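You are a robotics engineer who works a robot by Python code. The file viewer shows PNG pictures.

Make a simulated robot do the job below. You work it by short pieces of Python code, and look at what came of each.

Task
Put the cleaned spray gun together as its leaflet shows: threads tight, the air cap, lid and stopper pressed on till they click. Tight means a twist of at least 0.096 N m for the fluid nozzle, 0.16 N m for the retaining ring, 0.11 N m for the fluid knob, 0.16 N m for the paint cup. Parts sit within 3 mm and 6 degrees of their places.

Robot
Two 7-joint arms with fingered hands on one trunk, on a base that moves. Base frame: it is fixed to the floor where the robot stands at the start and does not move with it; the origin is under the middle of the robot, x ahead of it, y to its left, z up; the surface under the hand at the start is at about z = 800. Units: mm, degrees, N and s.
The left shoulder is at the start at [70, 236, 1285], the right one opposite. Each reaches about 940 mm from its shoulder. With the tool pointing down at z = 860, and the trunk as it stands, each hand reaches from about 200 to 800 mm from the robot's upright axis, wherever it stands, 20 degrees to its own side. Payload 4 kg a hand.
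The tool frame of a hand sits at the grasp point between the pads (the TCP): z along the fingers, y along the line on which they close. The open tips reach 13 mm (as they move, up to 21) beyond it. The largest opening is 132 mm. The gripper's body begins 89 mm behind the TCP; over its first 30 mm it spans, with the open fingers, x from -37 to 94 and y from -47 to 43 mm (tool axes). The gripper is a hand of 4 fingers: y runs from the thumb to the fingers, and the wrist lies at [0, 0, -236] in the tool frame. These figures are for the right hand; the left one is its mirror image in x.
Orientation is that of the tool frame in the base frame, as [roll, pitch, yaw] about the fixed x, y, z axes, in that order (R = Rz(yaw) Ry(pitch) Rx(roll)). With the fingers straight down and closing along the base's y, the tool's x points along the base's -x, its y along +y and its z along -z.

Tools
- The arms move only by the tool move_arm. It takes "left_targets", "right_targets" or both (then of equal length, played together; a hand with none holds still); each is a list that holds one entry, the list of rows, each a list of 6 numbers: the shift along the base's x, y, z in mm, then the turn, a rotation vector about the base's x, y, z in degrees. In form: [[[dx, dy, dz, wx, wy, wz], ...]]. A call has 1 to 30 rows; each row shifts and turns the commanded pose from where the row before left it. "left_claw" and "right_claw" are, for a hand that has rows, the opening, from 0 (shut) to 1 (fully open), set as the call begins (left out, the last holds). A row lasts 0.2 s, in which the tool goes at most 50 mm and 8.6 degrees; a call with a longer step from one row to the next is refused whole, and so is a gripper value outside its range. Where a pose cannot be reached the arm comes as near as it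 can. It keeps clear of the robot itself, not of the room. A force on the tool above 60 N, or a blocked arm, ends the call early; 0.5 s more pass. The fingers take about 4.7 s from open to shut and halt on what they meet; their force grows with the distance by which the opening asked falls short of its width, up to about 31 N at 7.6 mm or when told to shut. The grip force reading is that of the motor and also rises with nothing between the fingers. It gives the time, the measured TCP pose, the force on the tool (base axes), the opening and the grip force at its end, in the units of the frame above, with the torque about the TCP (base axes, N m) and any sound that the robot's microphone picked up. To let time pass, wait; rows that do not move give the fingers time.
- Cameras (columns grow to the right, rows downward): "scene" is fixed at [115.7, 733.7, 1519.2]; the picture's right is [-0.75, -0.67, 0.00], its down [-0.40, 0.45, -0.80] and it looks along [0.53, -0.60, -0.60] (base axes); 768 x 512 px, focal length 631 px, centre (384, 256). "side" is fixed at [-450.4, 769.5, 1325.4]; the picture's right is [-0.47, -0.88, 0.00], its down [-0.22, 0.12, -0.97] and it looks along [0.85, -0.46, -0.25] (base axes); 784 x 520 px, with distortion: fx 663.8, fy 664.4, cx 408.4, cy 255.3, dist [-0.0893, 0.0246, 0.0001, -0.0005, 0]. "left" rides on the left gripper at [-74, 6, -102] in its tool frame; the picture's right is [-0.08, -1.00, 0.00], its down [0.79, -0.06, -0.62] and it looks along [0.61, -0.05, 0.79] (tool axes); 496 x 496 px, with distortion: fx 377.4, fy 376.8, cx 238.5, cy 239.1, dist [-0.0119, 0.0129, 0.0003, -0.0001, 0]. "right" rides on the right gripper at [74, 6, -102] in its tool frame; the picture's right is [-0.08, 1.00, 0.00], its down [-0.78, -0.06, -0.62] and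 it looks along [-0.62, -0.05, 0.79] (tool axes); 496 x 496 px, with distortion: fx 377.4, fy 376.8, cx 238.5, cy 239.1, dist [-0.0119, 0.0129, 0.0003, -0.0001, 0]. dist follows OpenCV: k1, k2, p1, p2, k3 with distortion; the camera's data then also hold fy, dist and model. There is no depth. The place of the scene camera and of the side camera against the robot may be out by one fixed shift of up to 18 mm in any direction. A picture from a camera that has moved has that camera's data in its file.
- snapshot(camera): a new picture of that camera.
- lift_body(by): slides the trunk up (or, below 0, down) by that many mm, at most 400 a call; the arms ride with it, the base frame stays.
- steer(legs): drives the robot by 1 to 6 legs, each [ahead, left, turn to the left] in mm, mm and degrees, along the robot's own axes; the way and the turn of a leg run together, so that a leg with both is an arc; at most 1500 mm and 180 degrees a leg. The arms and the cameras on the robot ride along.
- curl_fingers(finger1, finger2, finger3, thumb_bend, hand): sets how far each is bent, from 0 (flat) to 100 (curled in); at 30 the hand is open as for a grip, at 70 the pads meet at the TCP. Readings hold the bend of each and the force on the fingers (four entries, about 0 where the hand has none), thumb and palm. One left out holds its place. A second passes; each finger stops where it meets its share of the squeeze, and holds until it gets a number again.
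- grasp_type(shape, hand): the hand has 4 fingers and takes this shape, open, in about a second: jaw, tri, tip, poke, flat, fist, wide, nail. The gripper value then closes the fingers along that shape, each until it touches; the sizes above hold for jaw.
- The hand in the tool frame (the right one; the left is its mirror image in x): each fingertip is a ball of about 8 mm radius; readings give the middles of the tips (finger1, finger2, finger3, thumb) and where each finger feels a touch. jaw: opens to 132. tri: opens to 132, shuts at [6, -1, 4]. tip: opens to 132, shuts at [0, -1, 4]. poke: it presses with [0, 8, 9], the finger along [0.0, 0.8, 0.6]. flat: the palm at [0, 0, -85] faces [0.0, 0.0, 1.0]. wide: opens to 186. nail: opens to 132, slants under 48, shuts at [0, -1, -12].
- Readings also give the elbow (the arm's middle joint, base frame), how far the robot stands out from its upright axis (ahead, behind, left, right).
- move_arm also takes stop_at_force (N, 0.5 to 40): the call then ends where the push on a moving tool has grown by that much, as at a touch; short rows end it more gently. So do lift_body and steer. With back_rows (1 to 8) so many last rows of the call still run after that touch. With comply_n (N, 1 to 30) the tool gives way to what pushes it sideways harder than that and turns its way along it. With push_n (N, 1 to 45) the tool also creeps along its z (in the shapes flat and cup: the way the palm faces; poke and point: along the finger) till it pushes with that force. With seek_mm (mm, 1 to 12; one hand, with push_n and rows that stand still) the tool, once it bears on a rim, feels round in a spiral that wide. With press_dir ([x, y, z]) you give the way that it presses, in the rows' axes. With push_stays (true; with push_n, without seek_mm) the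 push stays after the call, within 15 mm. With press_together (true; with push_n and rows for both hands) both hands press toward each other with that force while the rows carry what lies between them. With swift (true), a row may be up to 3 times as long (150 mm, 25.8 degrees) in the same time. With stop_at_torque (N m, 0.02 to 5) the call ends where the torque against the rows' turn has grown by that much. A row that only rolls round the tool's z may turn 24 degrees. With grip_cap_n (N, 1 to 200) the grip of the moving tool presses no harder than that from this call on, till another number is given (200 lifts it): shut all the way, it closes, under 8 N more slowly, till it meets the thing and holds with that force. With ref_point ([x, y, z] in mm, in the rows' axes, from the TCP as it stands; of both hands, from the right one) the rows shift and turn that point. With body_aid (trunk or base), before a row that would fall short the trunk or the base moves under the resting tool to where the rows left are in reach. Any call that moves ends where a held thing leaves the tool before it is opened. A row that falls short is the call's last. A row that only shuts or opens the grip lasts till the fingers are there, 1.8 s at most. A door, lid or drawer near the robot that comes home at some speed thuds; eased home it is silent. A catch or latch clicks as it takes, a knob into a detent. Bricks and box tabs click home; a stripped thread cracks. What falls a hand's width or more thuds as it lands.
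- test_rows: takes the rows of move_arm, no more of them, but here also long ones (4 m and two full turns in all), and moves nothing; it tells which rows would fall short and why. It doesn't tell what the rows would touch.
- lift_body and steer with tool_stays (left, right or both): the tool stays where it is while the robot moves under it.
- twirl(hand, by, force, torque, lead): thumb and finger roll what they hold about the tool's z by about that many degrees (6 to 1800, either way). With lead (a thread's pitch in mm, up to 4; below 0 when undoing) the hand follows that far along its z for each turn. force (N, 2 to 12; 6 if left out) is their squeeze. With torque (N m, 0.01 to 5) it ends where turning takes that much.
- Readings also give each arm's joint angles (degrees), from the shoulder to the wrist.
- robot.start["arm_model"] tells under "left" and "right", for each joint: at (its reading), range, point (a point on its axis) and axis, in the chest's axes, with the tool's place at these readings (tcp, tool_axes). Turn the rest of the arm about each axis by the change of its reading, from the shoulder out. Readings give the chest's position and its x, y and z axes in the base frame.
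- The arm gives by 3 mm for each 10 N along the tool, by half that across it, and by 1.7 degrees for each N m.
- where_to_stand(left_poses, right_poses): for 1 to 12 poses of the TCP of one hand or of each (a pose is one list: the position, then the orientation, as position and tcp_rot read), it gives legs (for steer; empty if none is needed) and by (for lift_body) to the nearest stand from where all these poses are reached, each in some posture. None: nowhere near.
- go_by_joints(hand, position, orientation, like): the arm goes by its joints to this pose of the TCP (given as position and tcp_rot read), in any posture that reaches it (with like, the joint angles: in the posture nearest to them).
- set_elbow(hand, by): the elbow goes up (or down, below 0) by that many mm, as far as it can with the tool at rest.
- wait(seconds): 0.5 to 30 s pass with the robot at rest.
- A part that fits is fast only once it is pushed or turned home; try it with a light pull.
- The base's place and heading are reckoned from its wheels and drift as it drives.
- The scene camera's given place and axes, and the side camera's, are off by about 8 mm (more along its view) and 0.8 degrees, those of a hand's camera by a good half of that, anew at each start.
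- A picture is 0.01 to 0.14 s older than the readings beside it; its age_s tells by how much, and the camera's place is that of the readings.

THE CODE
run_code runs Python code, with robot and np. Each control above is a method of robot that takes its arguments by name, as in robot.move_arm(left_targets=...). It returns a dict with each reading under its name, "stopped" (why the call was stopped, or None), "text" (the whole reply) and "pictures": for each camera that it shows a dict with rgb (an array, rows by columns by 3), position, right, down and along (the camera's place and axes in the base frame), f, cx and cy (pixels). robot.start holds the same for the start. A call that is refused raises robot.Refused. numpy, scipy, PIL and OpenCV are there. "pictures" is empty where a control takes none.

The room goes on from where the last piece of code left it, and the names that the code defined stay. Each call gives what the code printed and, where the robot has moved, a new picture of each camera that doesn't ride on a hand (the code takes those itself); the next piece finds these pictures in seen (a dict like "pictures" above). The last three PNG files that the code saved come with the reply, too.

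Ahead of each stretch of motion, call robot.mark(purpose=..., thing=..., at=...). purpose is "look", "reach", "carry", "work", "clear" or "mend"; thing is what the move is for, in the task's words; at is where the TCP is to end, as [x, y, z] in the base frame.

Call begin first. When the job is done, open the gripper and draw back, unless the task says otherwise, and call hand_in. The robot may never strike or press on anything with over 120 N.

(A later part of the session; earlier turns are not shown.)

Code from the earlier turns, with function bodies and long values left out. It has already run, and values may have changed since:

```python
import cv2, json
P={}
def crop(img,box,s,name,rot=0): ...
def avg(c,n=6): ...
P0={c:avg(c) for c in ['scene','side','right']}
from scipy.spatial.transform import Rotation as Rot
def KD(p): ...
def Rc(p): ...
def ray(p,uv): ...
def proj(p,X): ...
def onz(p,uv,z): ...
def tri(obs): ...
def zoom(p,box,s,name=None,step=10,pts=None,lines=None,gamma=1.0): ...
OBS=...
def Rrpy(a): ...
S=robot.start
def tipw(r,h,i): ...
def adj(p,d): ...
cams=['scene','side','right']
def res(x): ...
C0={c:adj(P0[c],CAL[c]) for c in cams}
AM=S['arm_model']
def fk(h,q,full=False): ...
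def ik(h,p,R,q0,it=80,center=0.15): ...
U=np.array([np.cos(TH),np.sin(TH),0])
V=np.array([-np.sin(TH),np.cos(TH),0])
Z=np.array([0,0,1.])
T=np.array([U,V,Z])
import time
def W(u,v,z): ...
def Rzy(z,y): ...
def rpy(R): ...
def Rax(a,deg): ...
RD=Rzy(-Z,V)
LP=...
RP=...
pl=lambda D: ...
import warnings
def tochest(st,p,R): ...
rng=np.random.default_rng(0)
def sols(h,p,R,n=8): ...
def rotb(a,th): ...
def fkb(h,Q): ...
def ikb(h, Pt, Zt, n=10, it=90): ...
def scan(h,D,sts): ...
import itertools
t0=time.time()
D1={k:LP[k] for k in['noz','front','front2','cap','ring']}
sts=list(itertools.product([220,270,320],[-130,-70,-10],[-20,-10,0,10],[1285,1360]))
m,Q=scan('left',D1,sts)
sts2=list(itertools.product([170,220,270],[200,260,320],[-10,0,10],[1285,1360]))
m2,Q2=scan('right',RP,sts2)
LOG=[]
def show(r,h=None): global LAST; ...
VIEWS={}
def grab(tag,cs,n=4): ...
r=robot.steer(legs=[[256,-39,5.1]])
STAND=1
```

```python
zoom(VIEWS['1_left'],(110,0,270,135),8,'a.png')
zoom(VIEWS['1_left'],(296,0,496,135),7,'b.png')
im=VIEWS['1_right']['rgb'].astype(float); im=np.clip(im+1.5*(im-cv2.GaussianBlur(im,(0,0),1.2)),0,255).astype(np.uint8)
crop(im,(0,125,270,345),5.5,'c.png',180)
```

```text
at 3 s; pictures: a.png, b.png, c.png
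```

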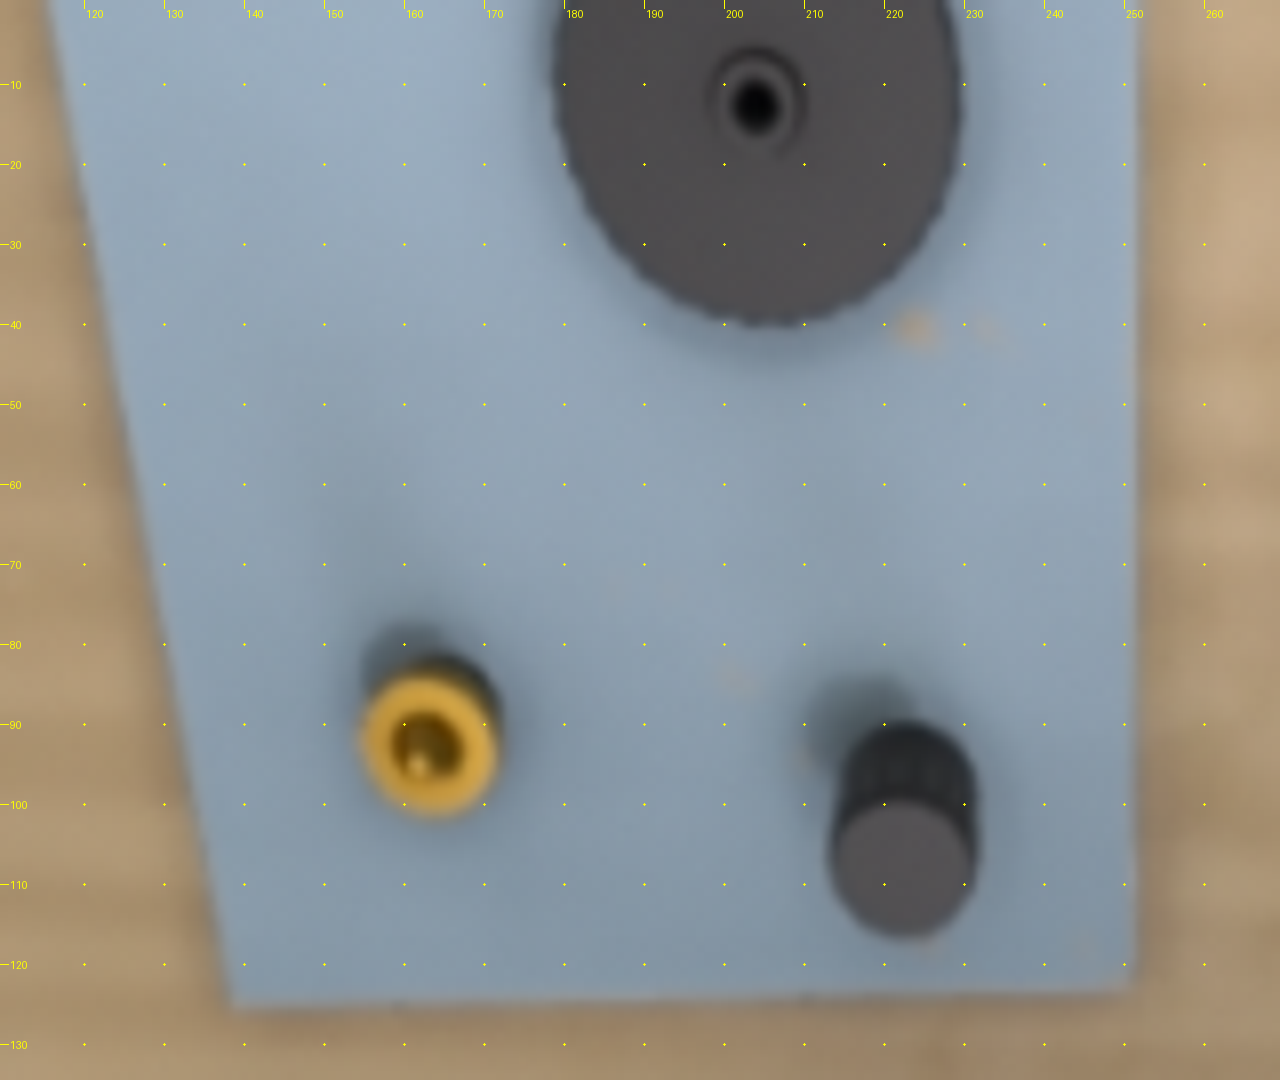

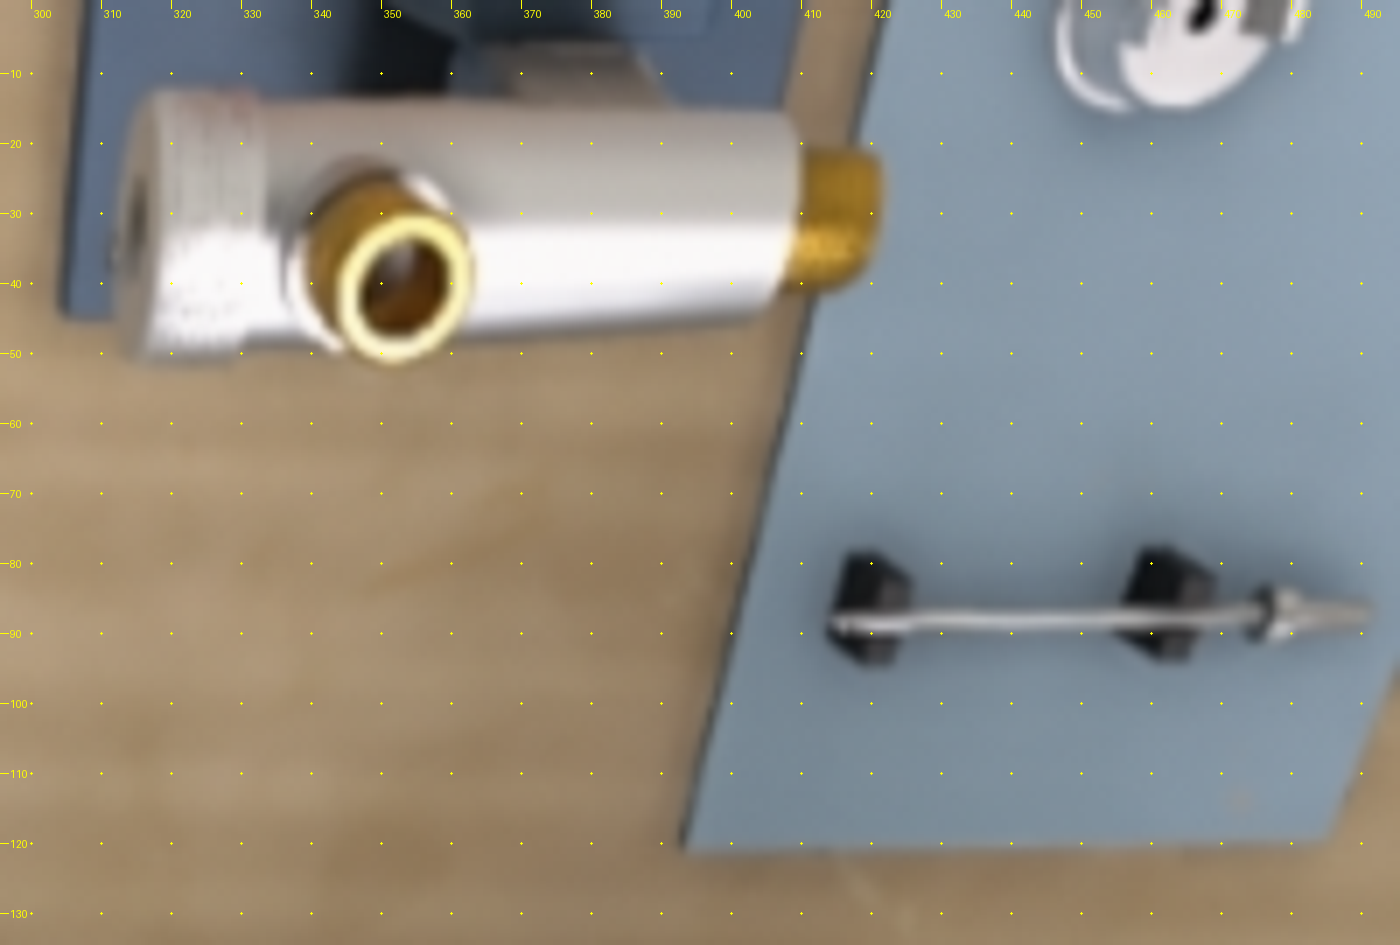

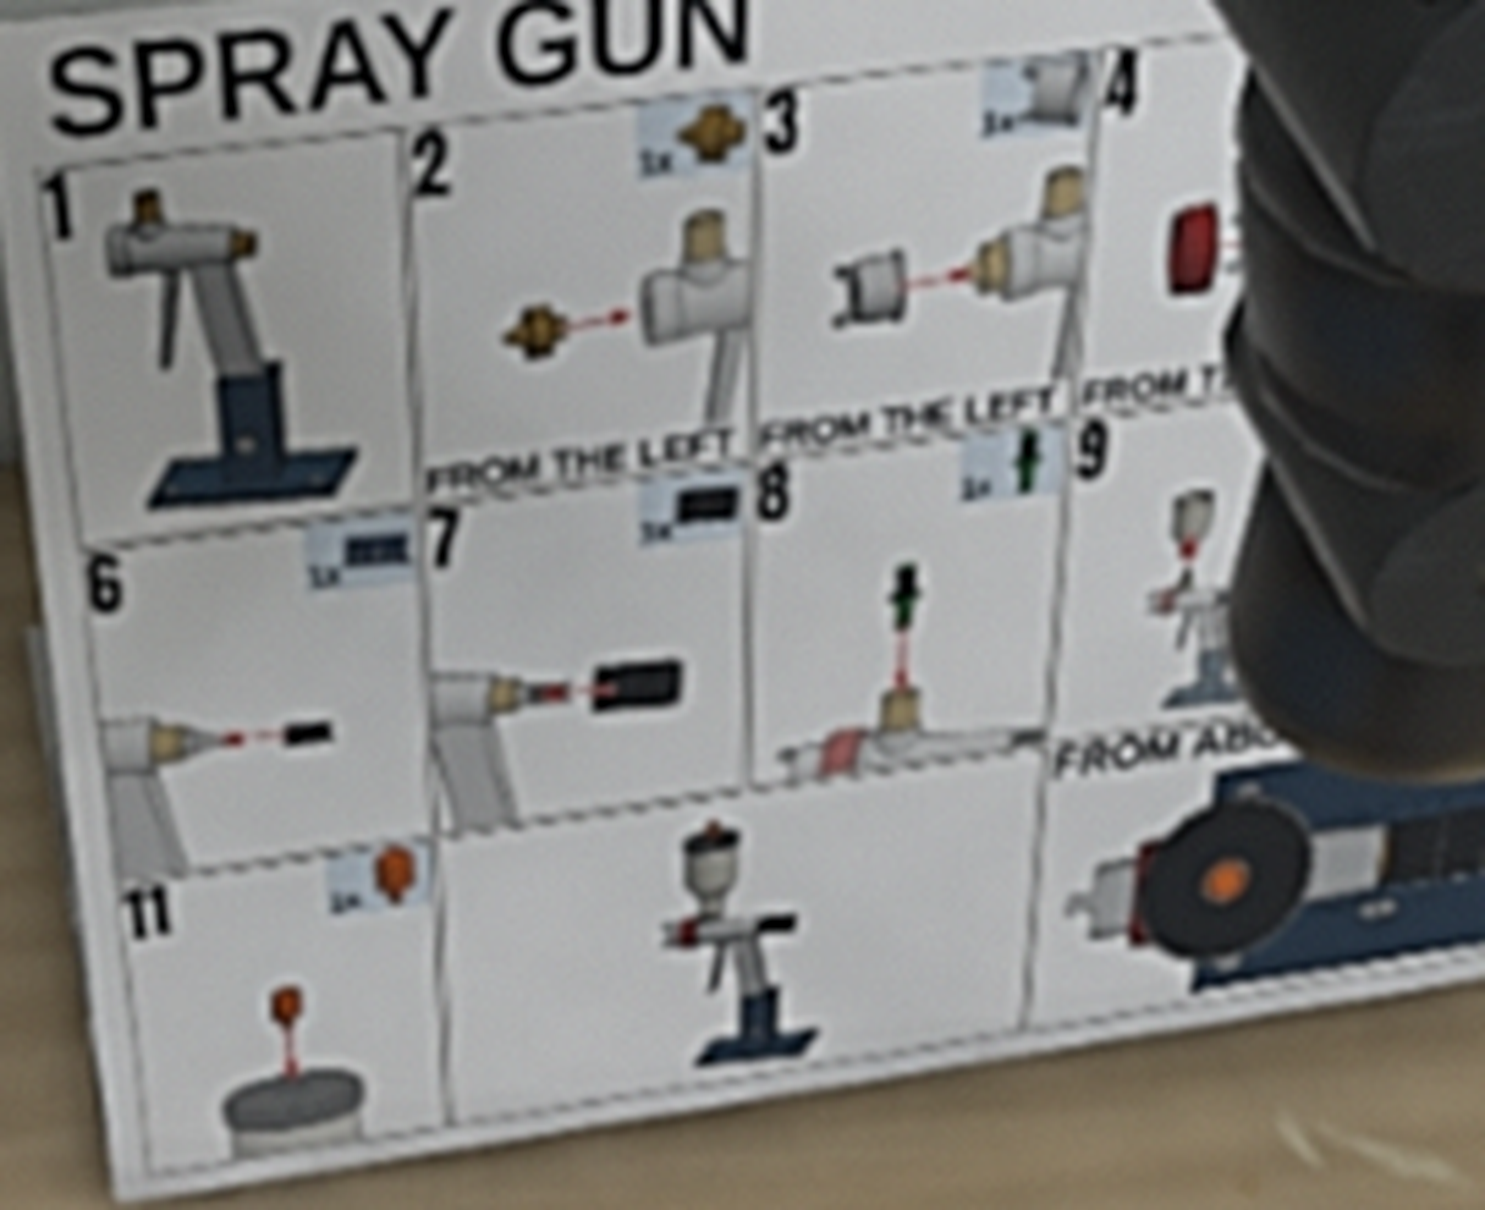

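```python
OB={n:{'0_'+c:uv for c,uv in d.items()} for n,d in OBS.items()}
def addobs(view,d):
    for n,uv in d.items(): OB.setdefault(n,{})[view]=tuple(uv)
addobs('0_side',{'lm_nl':(303,423)})
addobs('0_right',{'s_fr':(366.1,111.5)})
addobs('1_left',{'lid':(204,12.75),'nozzle':(161.6,95.25),'knob':(222.4,108.1),'lm_nl':(138.4,125.6),'lm_nr':(251.25,123.6),'inlet':(353.2,40.8),'front':(315.2,31.2),'rm_nl':(393.4,121.4),'rm_nr':(485.6,119.8),'needle_r':(490.9,87.1),'cap':(467.2,1.4)})
addobs('1_right',{'rm_fr':(262.8,114.5),'rm_fl':(355.8,98.2),'ring':(289.5,74.8)})
def pose(r,h): return np.array(r[h+'_position'],float),Rrpy(r[h+'_tcp_rot'])
for k in ['0_left','1_left','0_right','1_right']:
    p=VIEWS[k]; t,R=pose(p['rd'],p['cam']); print(k,R.T@(p['position']-t),np.round(Rc(p)@R,4).tolist())
from scipy.interpolate import PchipInterpolator
def mkpath(h,wps,p0=None,R0=None):
    # wps: list of (position, R); smooth curve through them, finely sampled
    if p0 is None: p0,R0=pose(LAST,h)
    Ps=[p0]+[np.array(w[0],float) for w in wps]; Rs=[R0]
    for w in wps: Rs.append(w[1] if w[1] is not None else Rs[-1])
    rv=[Rot.from_matrix(Rs[i+1]@Rs[i].T).as_rotvec() for i in range(len(wps))]
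    d=[max(np.linalg.norm(Ps[i+1]-Ps[i])/45,np.degrees(np.linalg.norm(rv[i]))/8.3,1e-3) for i in range(len(wps))]
    s=np.r_[0,np.cumsum(d)]; f=PchipInterpolator(s,np.array(Ps)@T.T)
    def at(a):
        x=a*s[-1]; i=min(np.searchsorted(s,x,'right')-1,len(wps)-1)
        return f(x)@T,Rot.from_rotvec(rv[i]*(x-s[i])/d[i]).as_matrix()@Rs[i]
    return at,s[-1]
def sample(at,n):
    w=np.ones(n)
    if n>=5: w[0]=.45;w[1]=.85;w[-1]=.3;w[-2]=.7
    elif n>=3: w[0]=.7;w[-1]=.5
    a=np.r_[0,np.cumsum(w)]/w.sum(); Q=[at(min(x,1)) for x in a]
    return [list(map(float,np.r_[Q[i+1][0]-Q[i][0],np.degrees(Rot.from_matrix(Q[i+1][1]@Q[i][1].T).as_rotvec())])) for i in range(n)]
def okrows(rows,vmax=49): 
    a=np.array(rows); return np.linalg.norm(a[:,:3],axis=1).max()<vmax and np.linalg.norm(a[:,3:],axis=1).max()<8.55
def plan(nmin=1,vmax=49,**hw):
    A={h:mkpath(h,w) for h,w in hw.items()}; n=max(nmin,int(max(a[1] for a in A.values())))
    while True:
        R_={h:sample(a[0],n) for h,a in A.items()}
        if all(okrows(x,vmax) for x in R_.values()): return {h+'_targets':[x] for h,x in R_.items()}
        n+=1
def test(pl_):
    print('rows',len(list(pl_.values())[0][0]),robot.test_rows(**pl_)['text'])
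def RDy(deg): return Rax(Z,deg)@RD   # tool down; 0: fingers to the left (+v), 90: fingers toward the robot, 180: fingers to the right
pl1=plan(left=[(W(610,310,1060),RDy(90)),(W(586,338,895),RDy(180))],right=[(W(590,-260,1080),RDy(90))])
test(pl1)
```

```text
0_left [ -74.72    6.52 -103.04] [[-0.0763, -0.9971, -0.0001], [0.7856, -0.0601, -0.6158], [0.614, -0.047, 0.7879]]
1_left [ -73.18    7.33 -102.84] [[-0.0765, -0.9971, 0.0012], [0.7845, -0.0609, -0.6172], [0.6154, -0.0463, 0.7868]]
0_right [  75.31    4.79 -100.91] [[-0.0774, 0.997, 0.0004], [-0.7867, -0.0608, -0.6143], [-0.6125, -0.0479, 0.789]]
1_right [  73.77    4.23 -101.18] [[-0.0747, 0.9972, 0.0007], [-0.7856, -0.0584, -0.616], [-0.6142, -0.0466, 0.7878]]
rows 24 every row is in reach
left fingertips at the last pose, as now bent (base frame): [[505.0, 359.0, 891.0], [528.0, 363.0, 891.0], [550.0, 367.0, 891.0], [501.0, 510.0, 892.0]]
right fingertips at the last pose, as now bent (base frame): [[557.0, -191.0, 1075.0], [553.0, -168.0, 1075.0], [548.0, -145.0, 1075.0], [699.0, -141.0, 1076.0]]
at 3 s; pictures: scene, side
```

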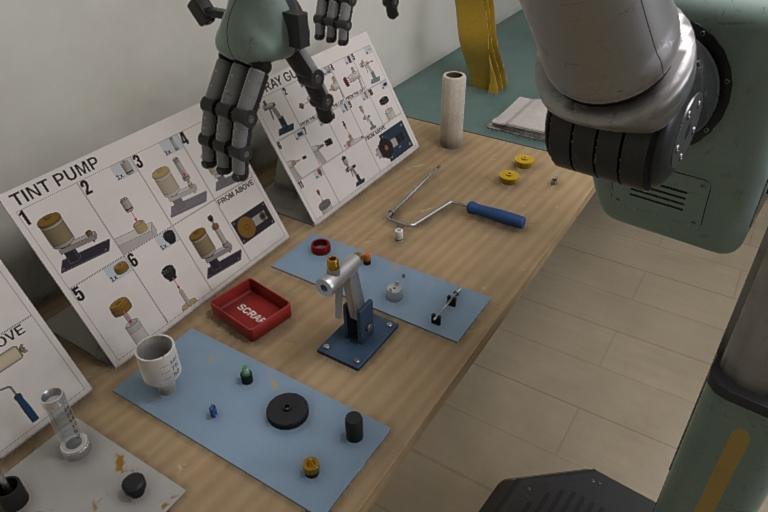

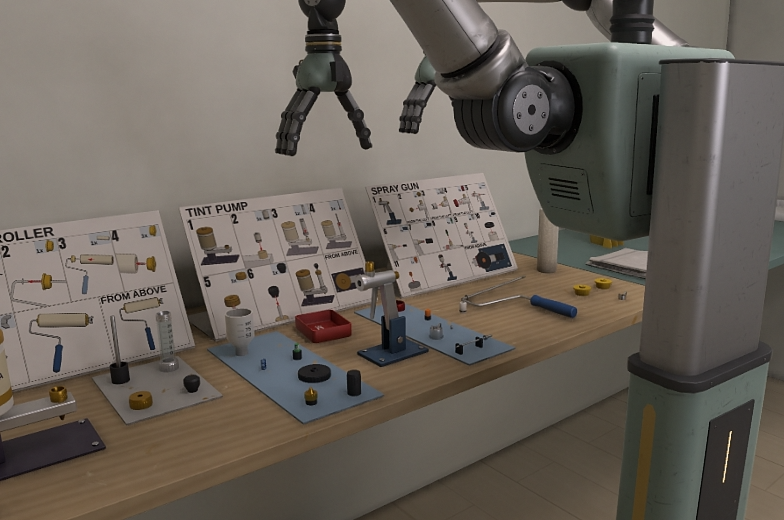

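```python
robot.mark(purpose='reach',thing='fluid nozzle',at=list(W(586,338,890)))
r=robot.grasp_type(shape='tip',hand='left'); show(r,'left'); print(r['left_fingertips'],r['left_bend'])
pl1=plan(left=[(W(600,322,1030),RDy(75)),(W(586,338,890),RDy(120))],right=[(W(590,-260,1080),RDy(90))])
test(pl1)
r=robot.move_arm(left_claw=0.36,**pl1); show(r); print(r['text'])
grab('2',['scene','side','left','right'])
zoom(VIEWS['2_left'],(0,0,496,496),3,'a.png',step=20)
zoom(VIEWS['2_right'],(0,0,496,496),3,'b.png',step=20)
```

```text
t=3.6 left uvz=[ 665.12  240.62 1219.5 ] rpy=[-179.9, -0.1, -174.9] F(uvz)=[-0.52 -0.62  0.5 ] M(uvz)=[-0.025, -0.026, -0.02] w=132.0 gf=0.0 q=[-0.6, 139.5, 18.4, 122.5, -68.5, 48.2, -128.9]
[[-23.2, 98.4, -8.9], [0.0, 73.7, 5.3], [23.4, 97.5, -9.5], [0.2, -75.4, 2.8]] [6.0, 30.0, 6.0, 25.0]
rows 17 every row is in reach
left fingertips at the last pose, as now bent (base frame): [[428.0, 389.0, 901.0], [461.0, 387.0, 887.0], [457.0, 354.0, 901.0], [575.0, 484.0, 889.0]]
right fingertips at the last pose, as now bent (base frame): [[557.0, -190.0, 1075.0], [553.0, -167.0, 1075.0], [548.0, -145.0, 1075.0], [699.0, -140.0, 1076.0]]
t=8.1 left uvz=[587.19 336.03 892.5 ] rpy=[179.7, -0.1, -49.6] F(uvz)=[-0.74 -1.29  0.2 ] M(uvz)=[0.015, 0.028, 0.03] w=47.0 gf=0.1 q=[2.7, 100.9, -28.2, 130.0, -63.3, -7.1, -19.4]
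t=8.1 right uvz=[ 587.11 -261.3  1080.9 ] rpy=[-179.8, -0.3, -79.8] F(uvz)=[ 0.59 -0.11  0.5 ] M(uvz)=[0.006, -0.021, 0.0] w=131.7 gf=0.1 q=[137.1, 36.9, -118.6, 139.8, -63.3, 24.8, 4.2]
   stopped: None {"left joints allow a turn about the tool's z of": [150.0, -190.0], "right joints allow a turn about the tool's z of": [170.0, -170.0]}
t: 8.1
left_position: [518.4, 434.7, 892.5]
left_tcp_rot: [179.7, -0.1, -49.6]
left_contact_force: [-0.5, -1.4, 0.2]
left_ft_torque: [0.01, 0.03, 0.03]
left_gripper_width: 47.0
left_finger_force: 0.1
left_shape: tip
left_bend: [1.0, 56.0, 1.0, 56.0]
left_finger forces: [0.1, 0.0, 0.0, 0.0, 0.0, 0.0]
left_fingertips: [[-22.1, 101.7, -11.6], [0.3, 30.9, 4.6], [22.8, 102.6, -11.6], [-0.3, -32.7, 3.1]]
left_joint angles: [2.7, 100.9, -28.2, 130.0, -63.3, -7.1, -19.4]
left_elbow: [299.1, 554.2, 1337.5]
right_position: [624.1, -153.2, 1080.9]
right_tcp_rot: [-179.8, -0.3, -79.8]
right_contact_force: [0.6, 0.0, 0.5]
right_ft_torque: [0.01, -0.02, 0.0]
right_gripper_width: 131.7
right_finger_force: 0.1
right_shape: jaw
right_bend: [30.0, 30.0, 30.0, 30.0]
right_finger forces: [0.0, 0.0, 0.0, 0.0, 0.0, 0.0]
right_fingertips: [[22.6, 73.3, 5.2], [0.0, 73.8, 5.6], [-22.6, 73.9, 4.7], [0.2, -74.7, 4.3]]
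right_joint angles: [137.1, 36.9, -118.6, 139.8, -63.3, 24.8, 4.2]
right_elbow: [571.0, -422.5, 1490.6]
left joints allow a turn about the tool's z of: [150.0, -190.0]
right joints allow a turn about the tool's z of: [170.0, -170.0]
trunk travel left (down, up): [-765.0, 175.0]
robot x, y, heading: [251.3, -32.8, 5.3]
stands out: [445.0, 288.0, 658.0, 499.0]
chest position: [257.8, -27.7, 1284.1]
chest axes: [[0.9961, 0.0882, -0.0023], [-0.0882, 0.9961, -0.0011], [0.0022, 0.0013, 1.0]]
at 8 s; pictures: scene, side, a.png, b.png
```

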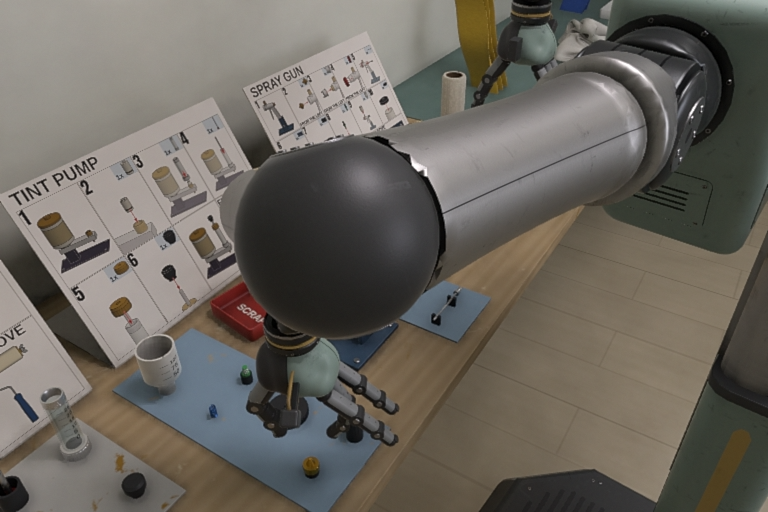

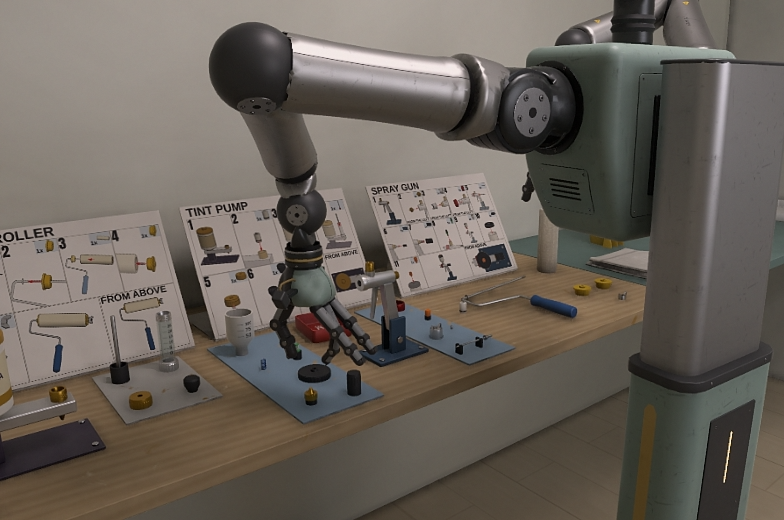

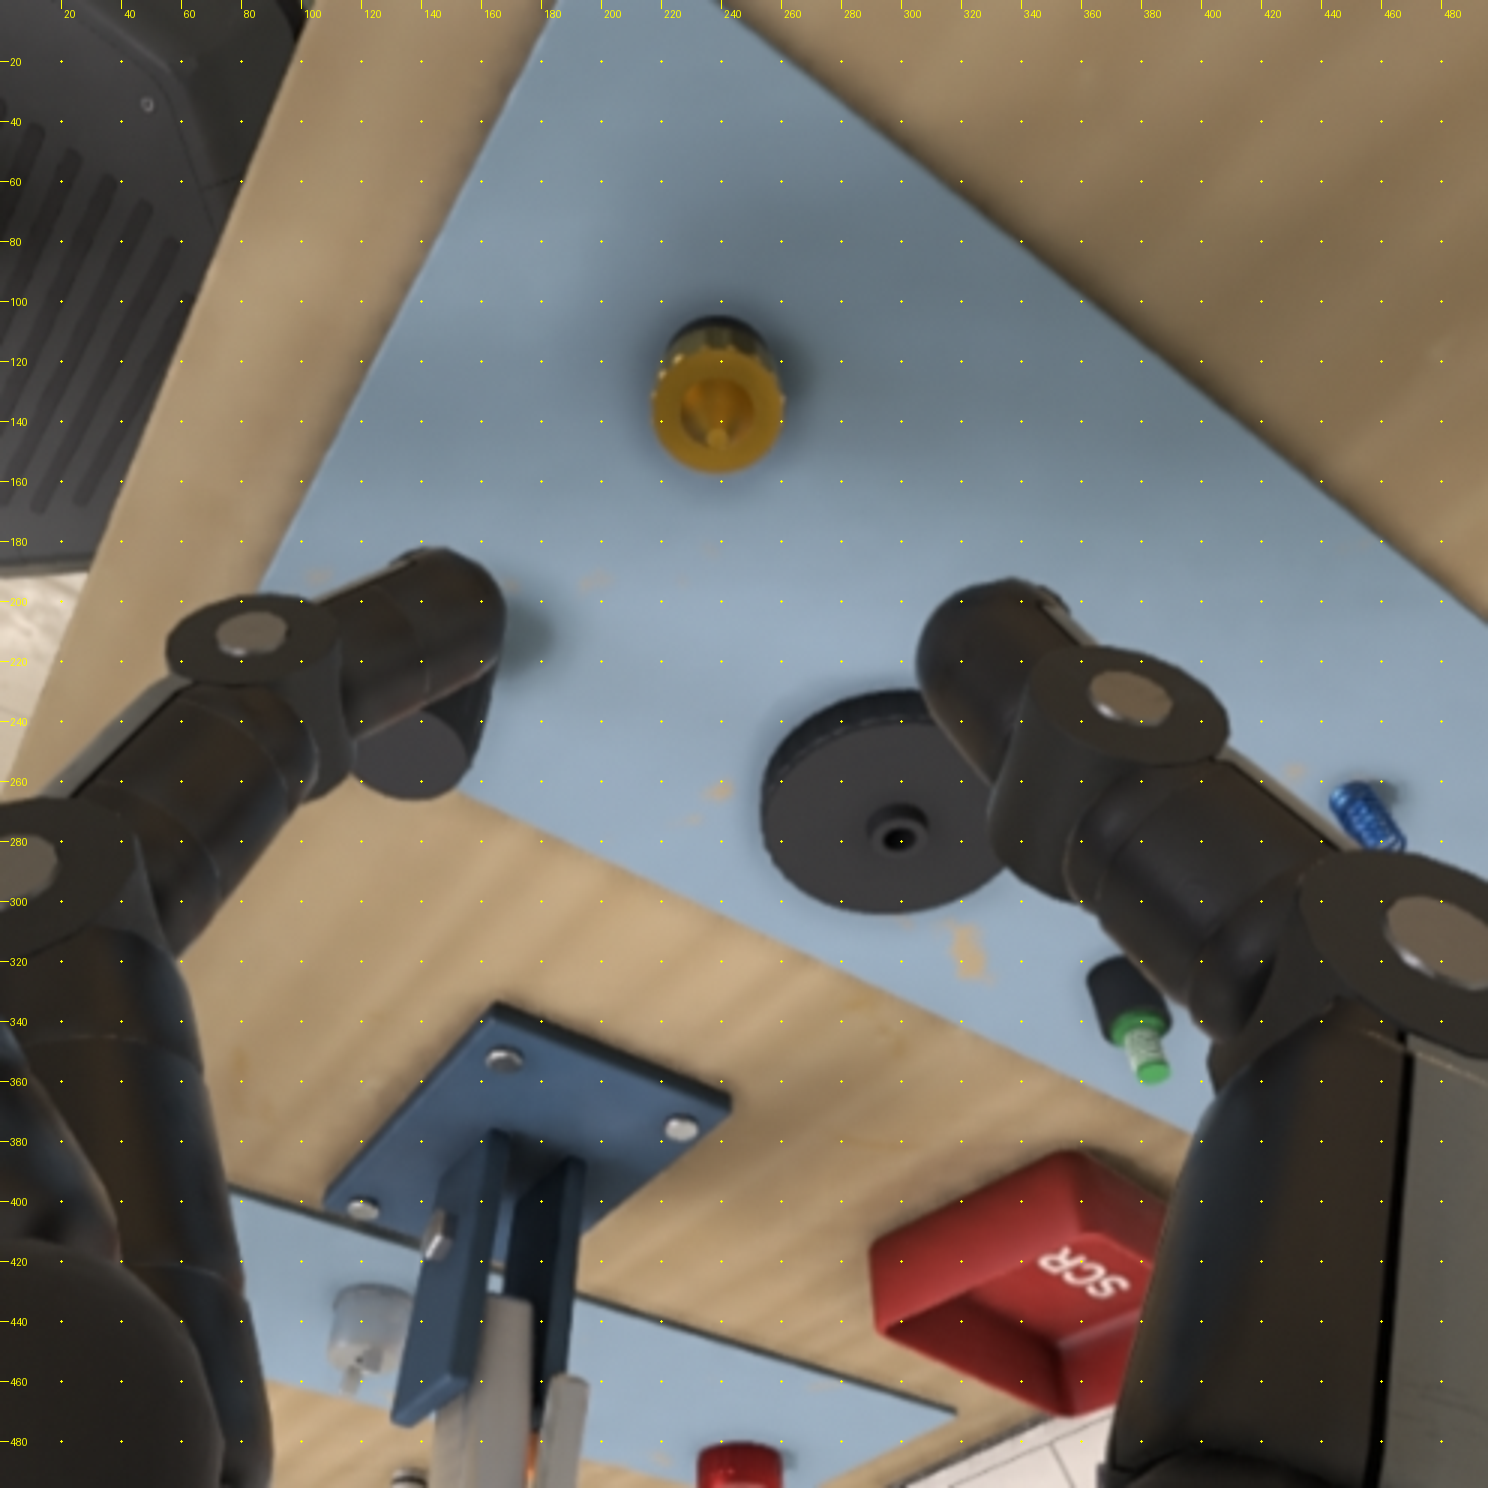

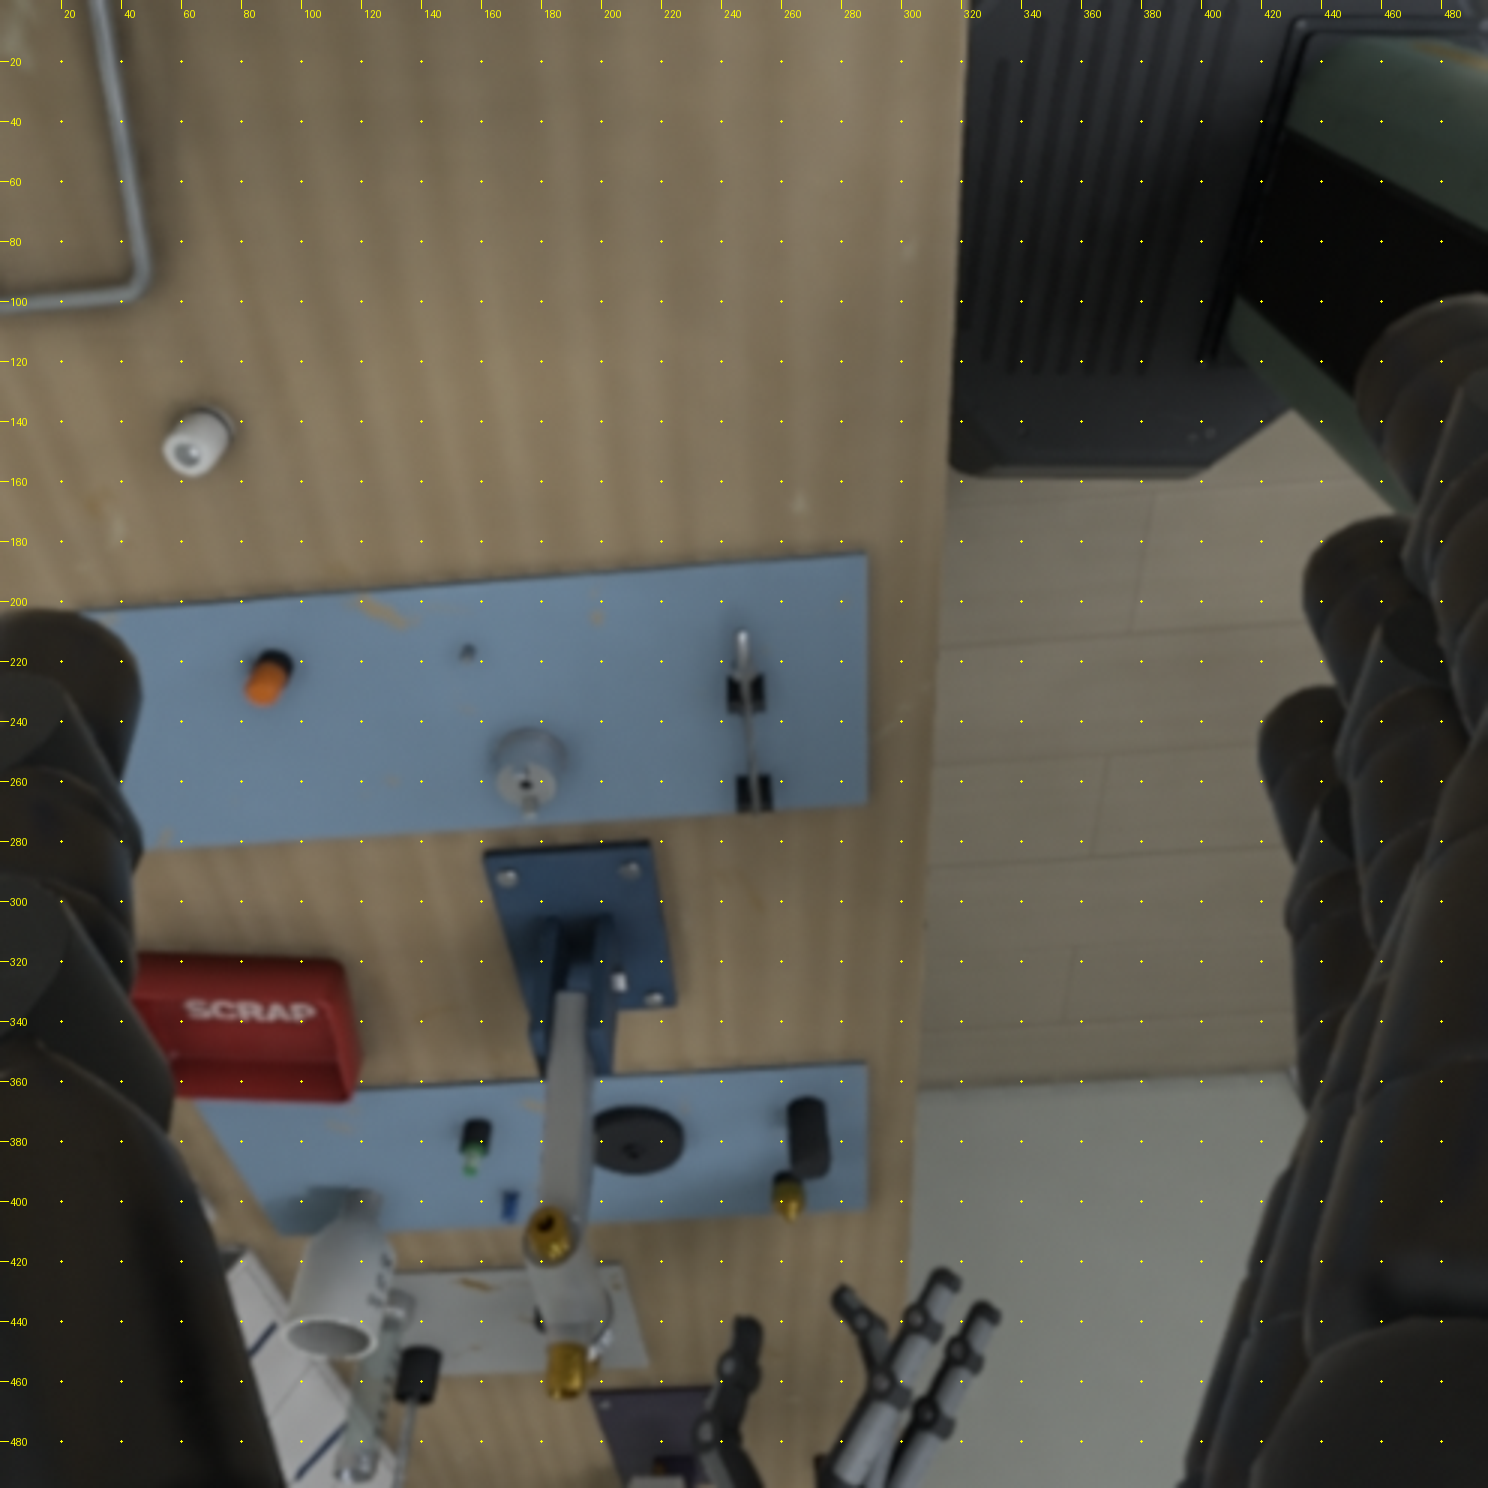

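```python
addobs('2_left',{'nozzle':(238.5,145.5),'lid':(299.2,279.2),'filter':(384.2,357.2),'s_nl':(167.8,353.5),'s_fl':(226.8,376.2),'s_nr':(120.5,402.8),'rm_fl':(318.8,471.2),'cap':(119.5,452.8),'bolt':(143.8,411.8)})
addobs('2_right',{'rm_nr':(288.5,183.8),'rm_nl':(288.8,267.5),'lm_nr':(288.2,353.8),'lm_nl':(288.8,402.8),'lm_fl':(92.8,411.2),'s_nr':(209.2,289.8),'s_fr':(168.5,292.5),'s_nl':(217.8,332.8),'cap':(174.8,260.8),'stopper':(86.5,230.2),'needle_r':(246.8,211.2),'nozzle':(263.5,405.8),'filter':(156.2,389.8),'cup':(109.8,445.5),'lid':(210.2,383.8),'inlet':(187.8,462.8)})
def fproj(pos,R,p,X):
    Xc=(np.atleast_2d(X)-pos)@R.T; x=Xc[:,0]/Xc[:,2]; y=Xc[:,1]/Xc[:,2]; r2=x*x+y*y
    k1,k2,p1,p2,k3=p.get('dist',np.zeros(5)); s=1+k1*r2+k2*r2*r2
    xd=x*s+2*p1*x*y+p2*(r2+2*x*x); yd=y*s+p1*(r2+2*y*y)+2*p2*x*y
    return np.c_[p['f']*xd+p['cx'],p.get('fy',p['f'])*yd+p['cy']]
def proj(p,X): return fproj(np.array(p['position']),Rc(p),p,np.array(X,float))
for k in ['2_left','2_right']:
    p=VIEWS[k]; t,R=pose(p['rd'],p['cam']); print(k,R.T@(p['position']-t),np.round(Rc(p)@R,4).tolist())
r=robot.snapshot(camera='left'); print({k:v for k,v in r.items() if k!='pictures'}, r['pictures']['left']['position'],VIEWS['2_left']['position'])
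def nomcam(h):
    sg=1 if h=='right' else -1
    Rs=[Rc(p)@pose(p['rd'],h)[1] for k,p in VIEWS.items() if p['cam']==h]
    u,s,vt=np.linalg.svd(np.mean(Rs,0)); return np.array([74.*sg,6,-102]),u@vt
zoom(VIEWS['2_left'],(100,90,400,290),5,'a.png',step=10)
zoom(VIEWS['2_side'],(260,300,400,410),10,'b.png',step=10,pts=proj(C0['side'],[tipw(LAST,'left',i) for i in range(4)]))
zoom(VIEWS['2_scene'],(240,370,410,490),8,'c.png',step=10,pts=proj(C0['scene'],[tipw(LAST,'left',i) for i in range(4)]))
```

```text
2_left [ -75.46    4.71 -103.41] [[-0.0764, -0.9971, -0.0003], [0.7849, -0.06, -0.6168], [0.6149, -0.0474, 0.7871]]
2_right [  74.13    5.67 -102.33] [[-0.0767, 0.9971, -0.0011], [-0.7832, -0.0609, -0.6188], [-0.617, -0.0466, 0.7855]]
{'stopped': None, 'text': 'taken', 'taken': ''} [466.2 489.6 995.8] [466.2 489.6 995.8]
at 8 s; pictures: a.png, b.png, c.png
```

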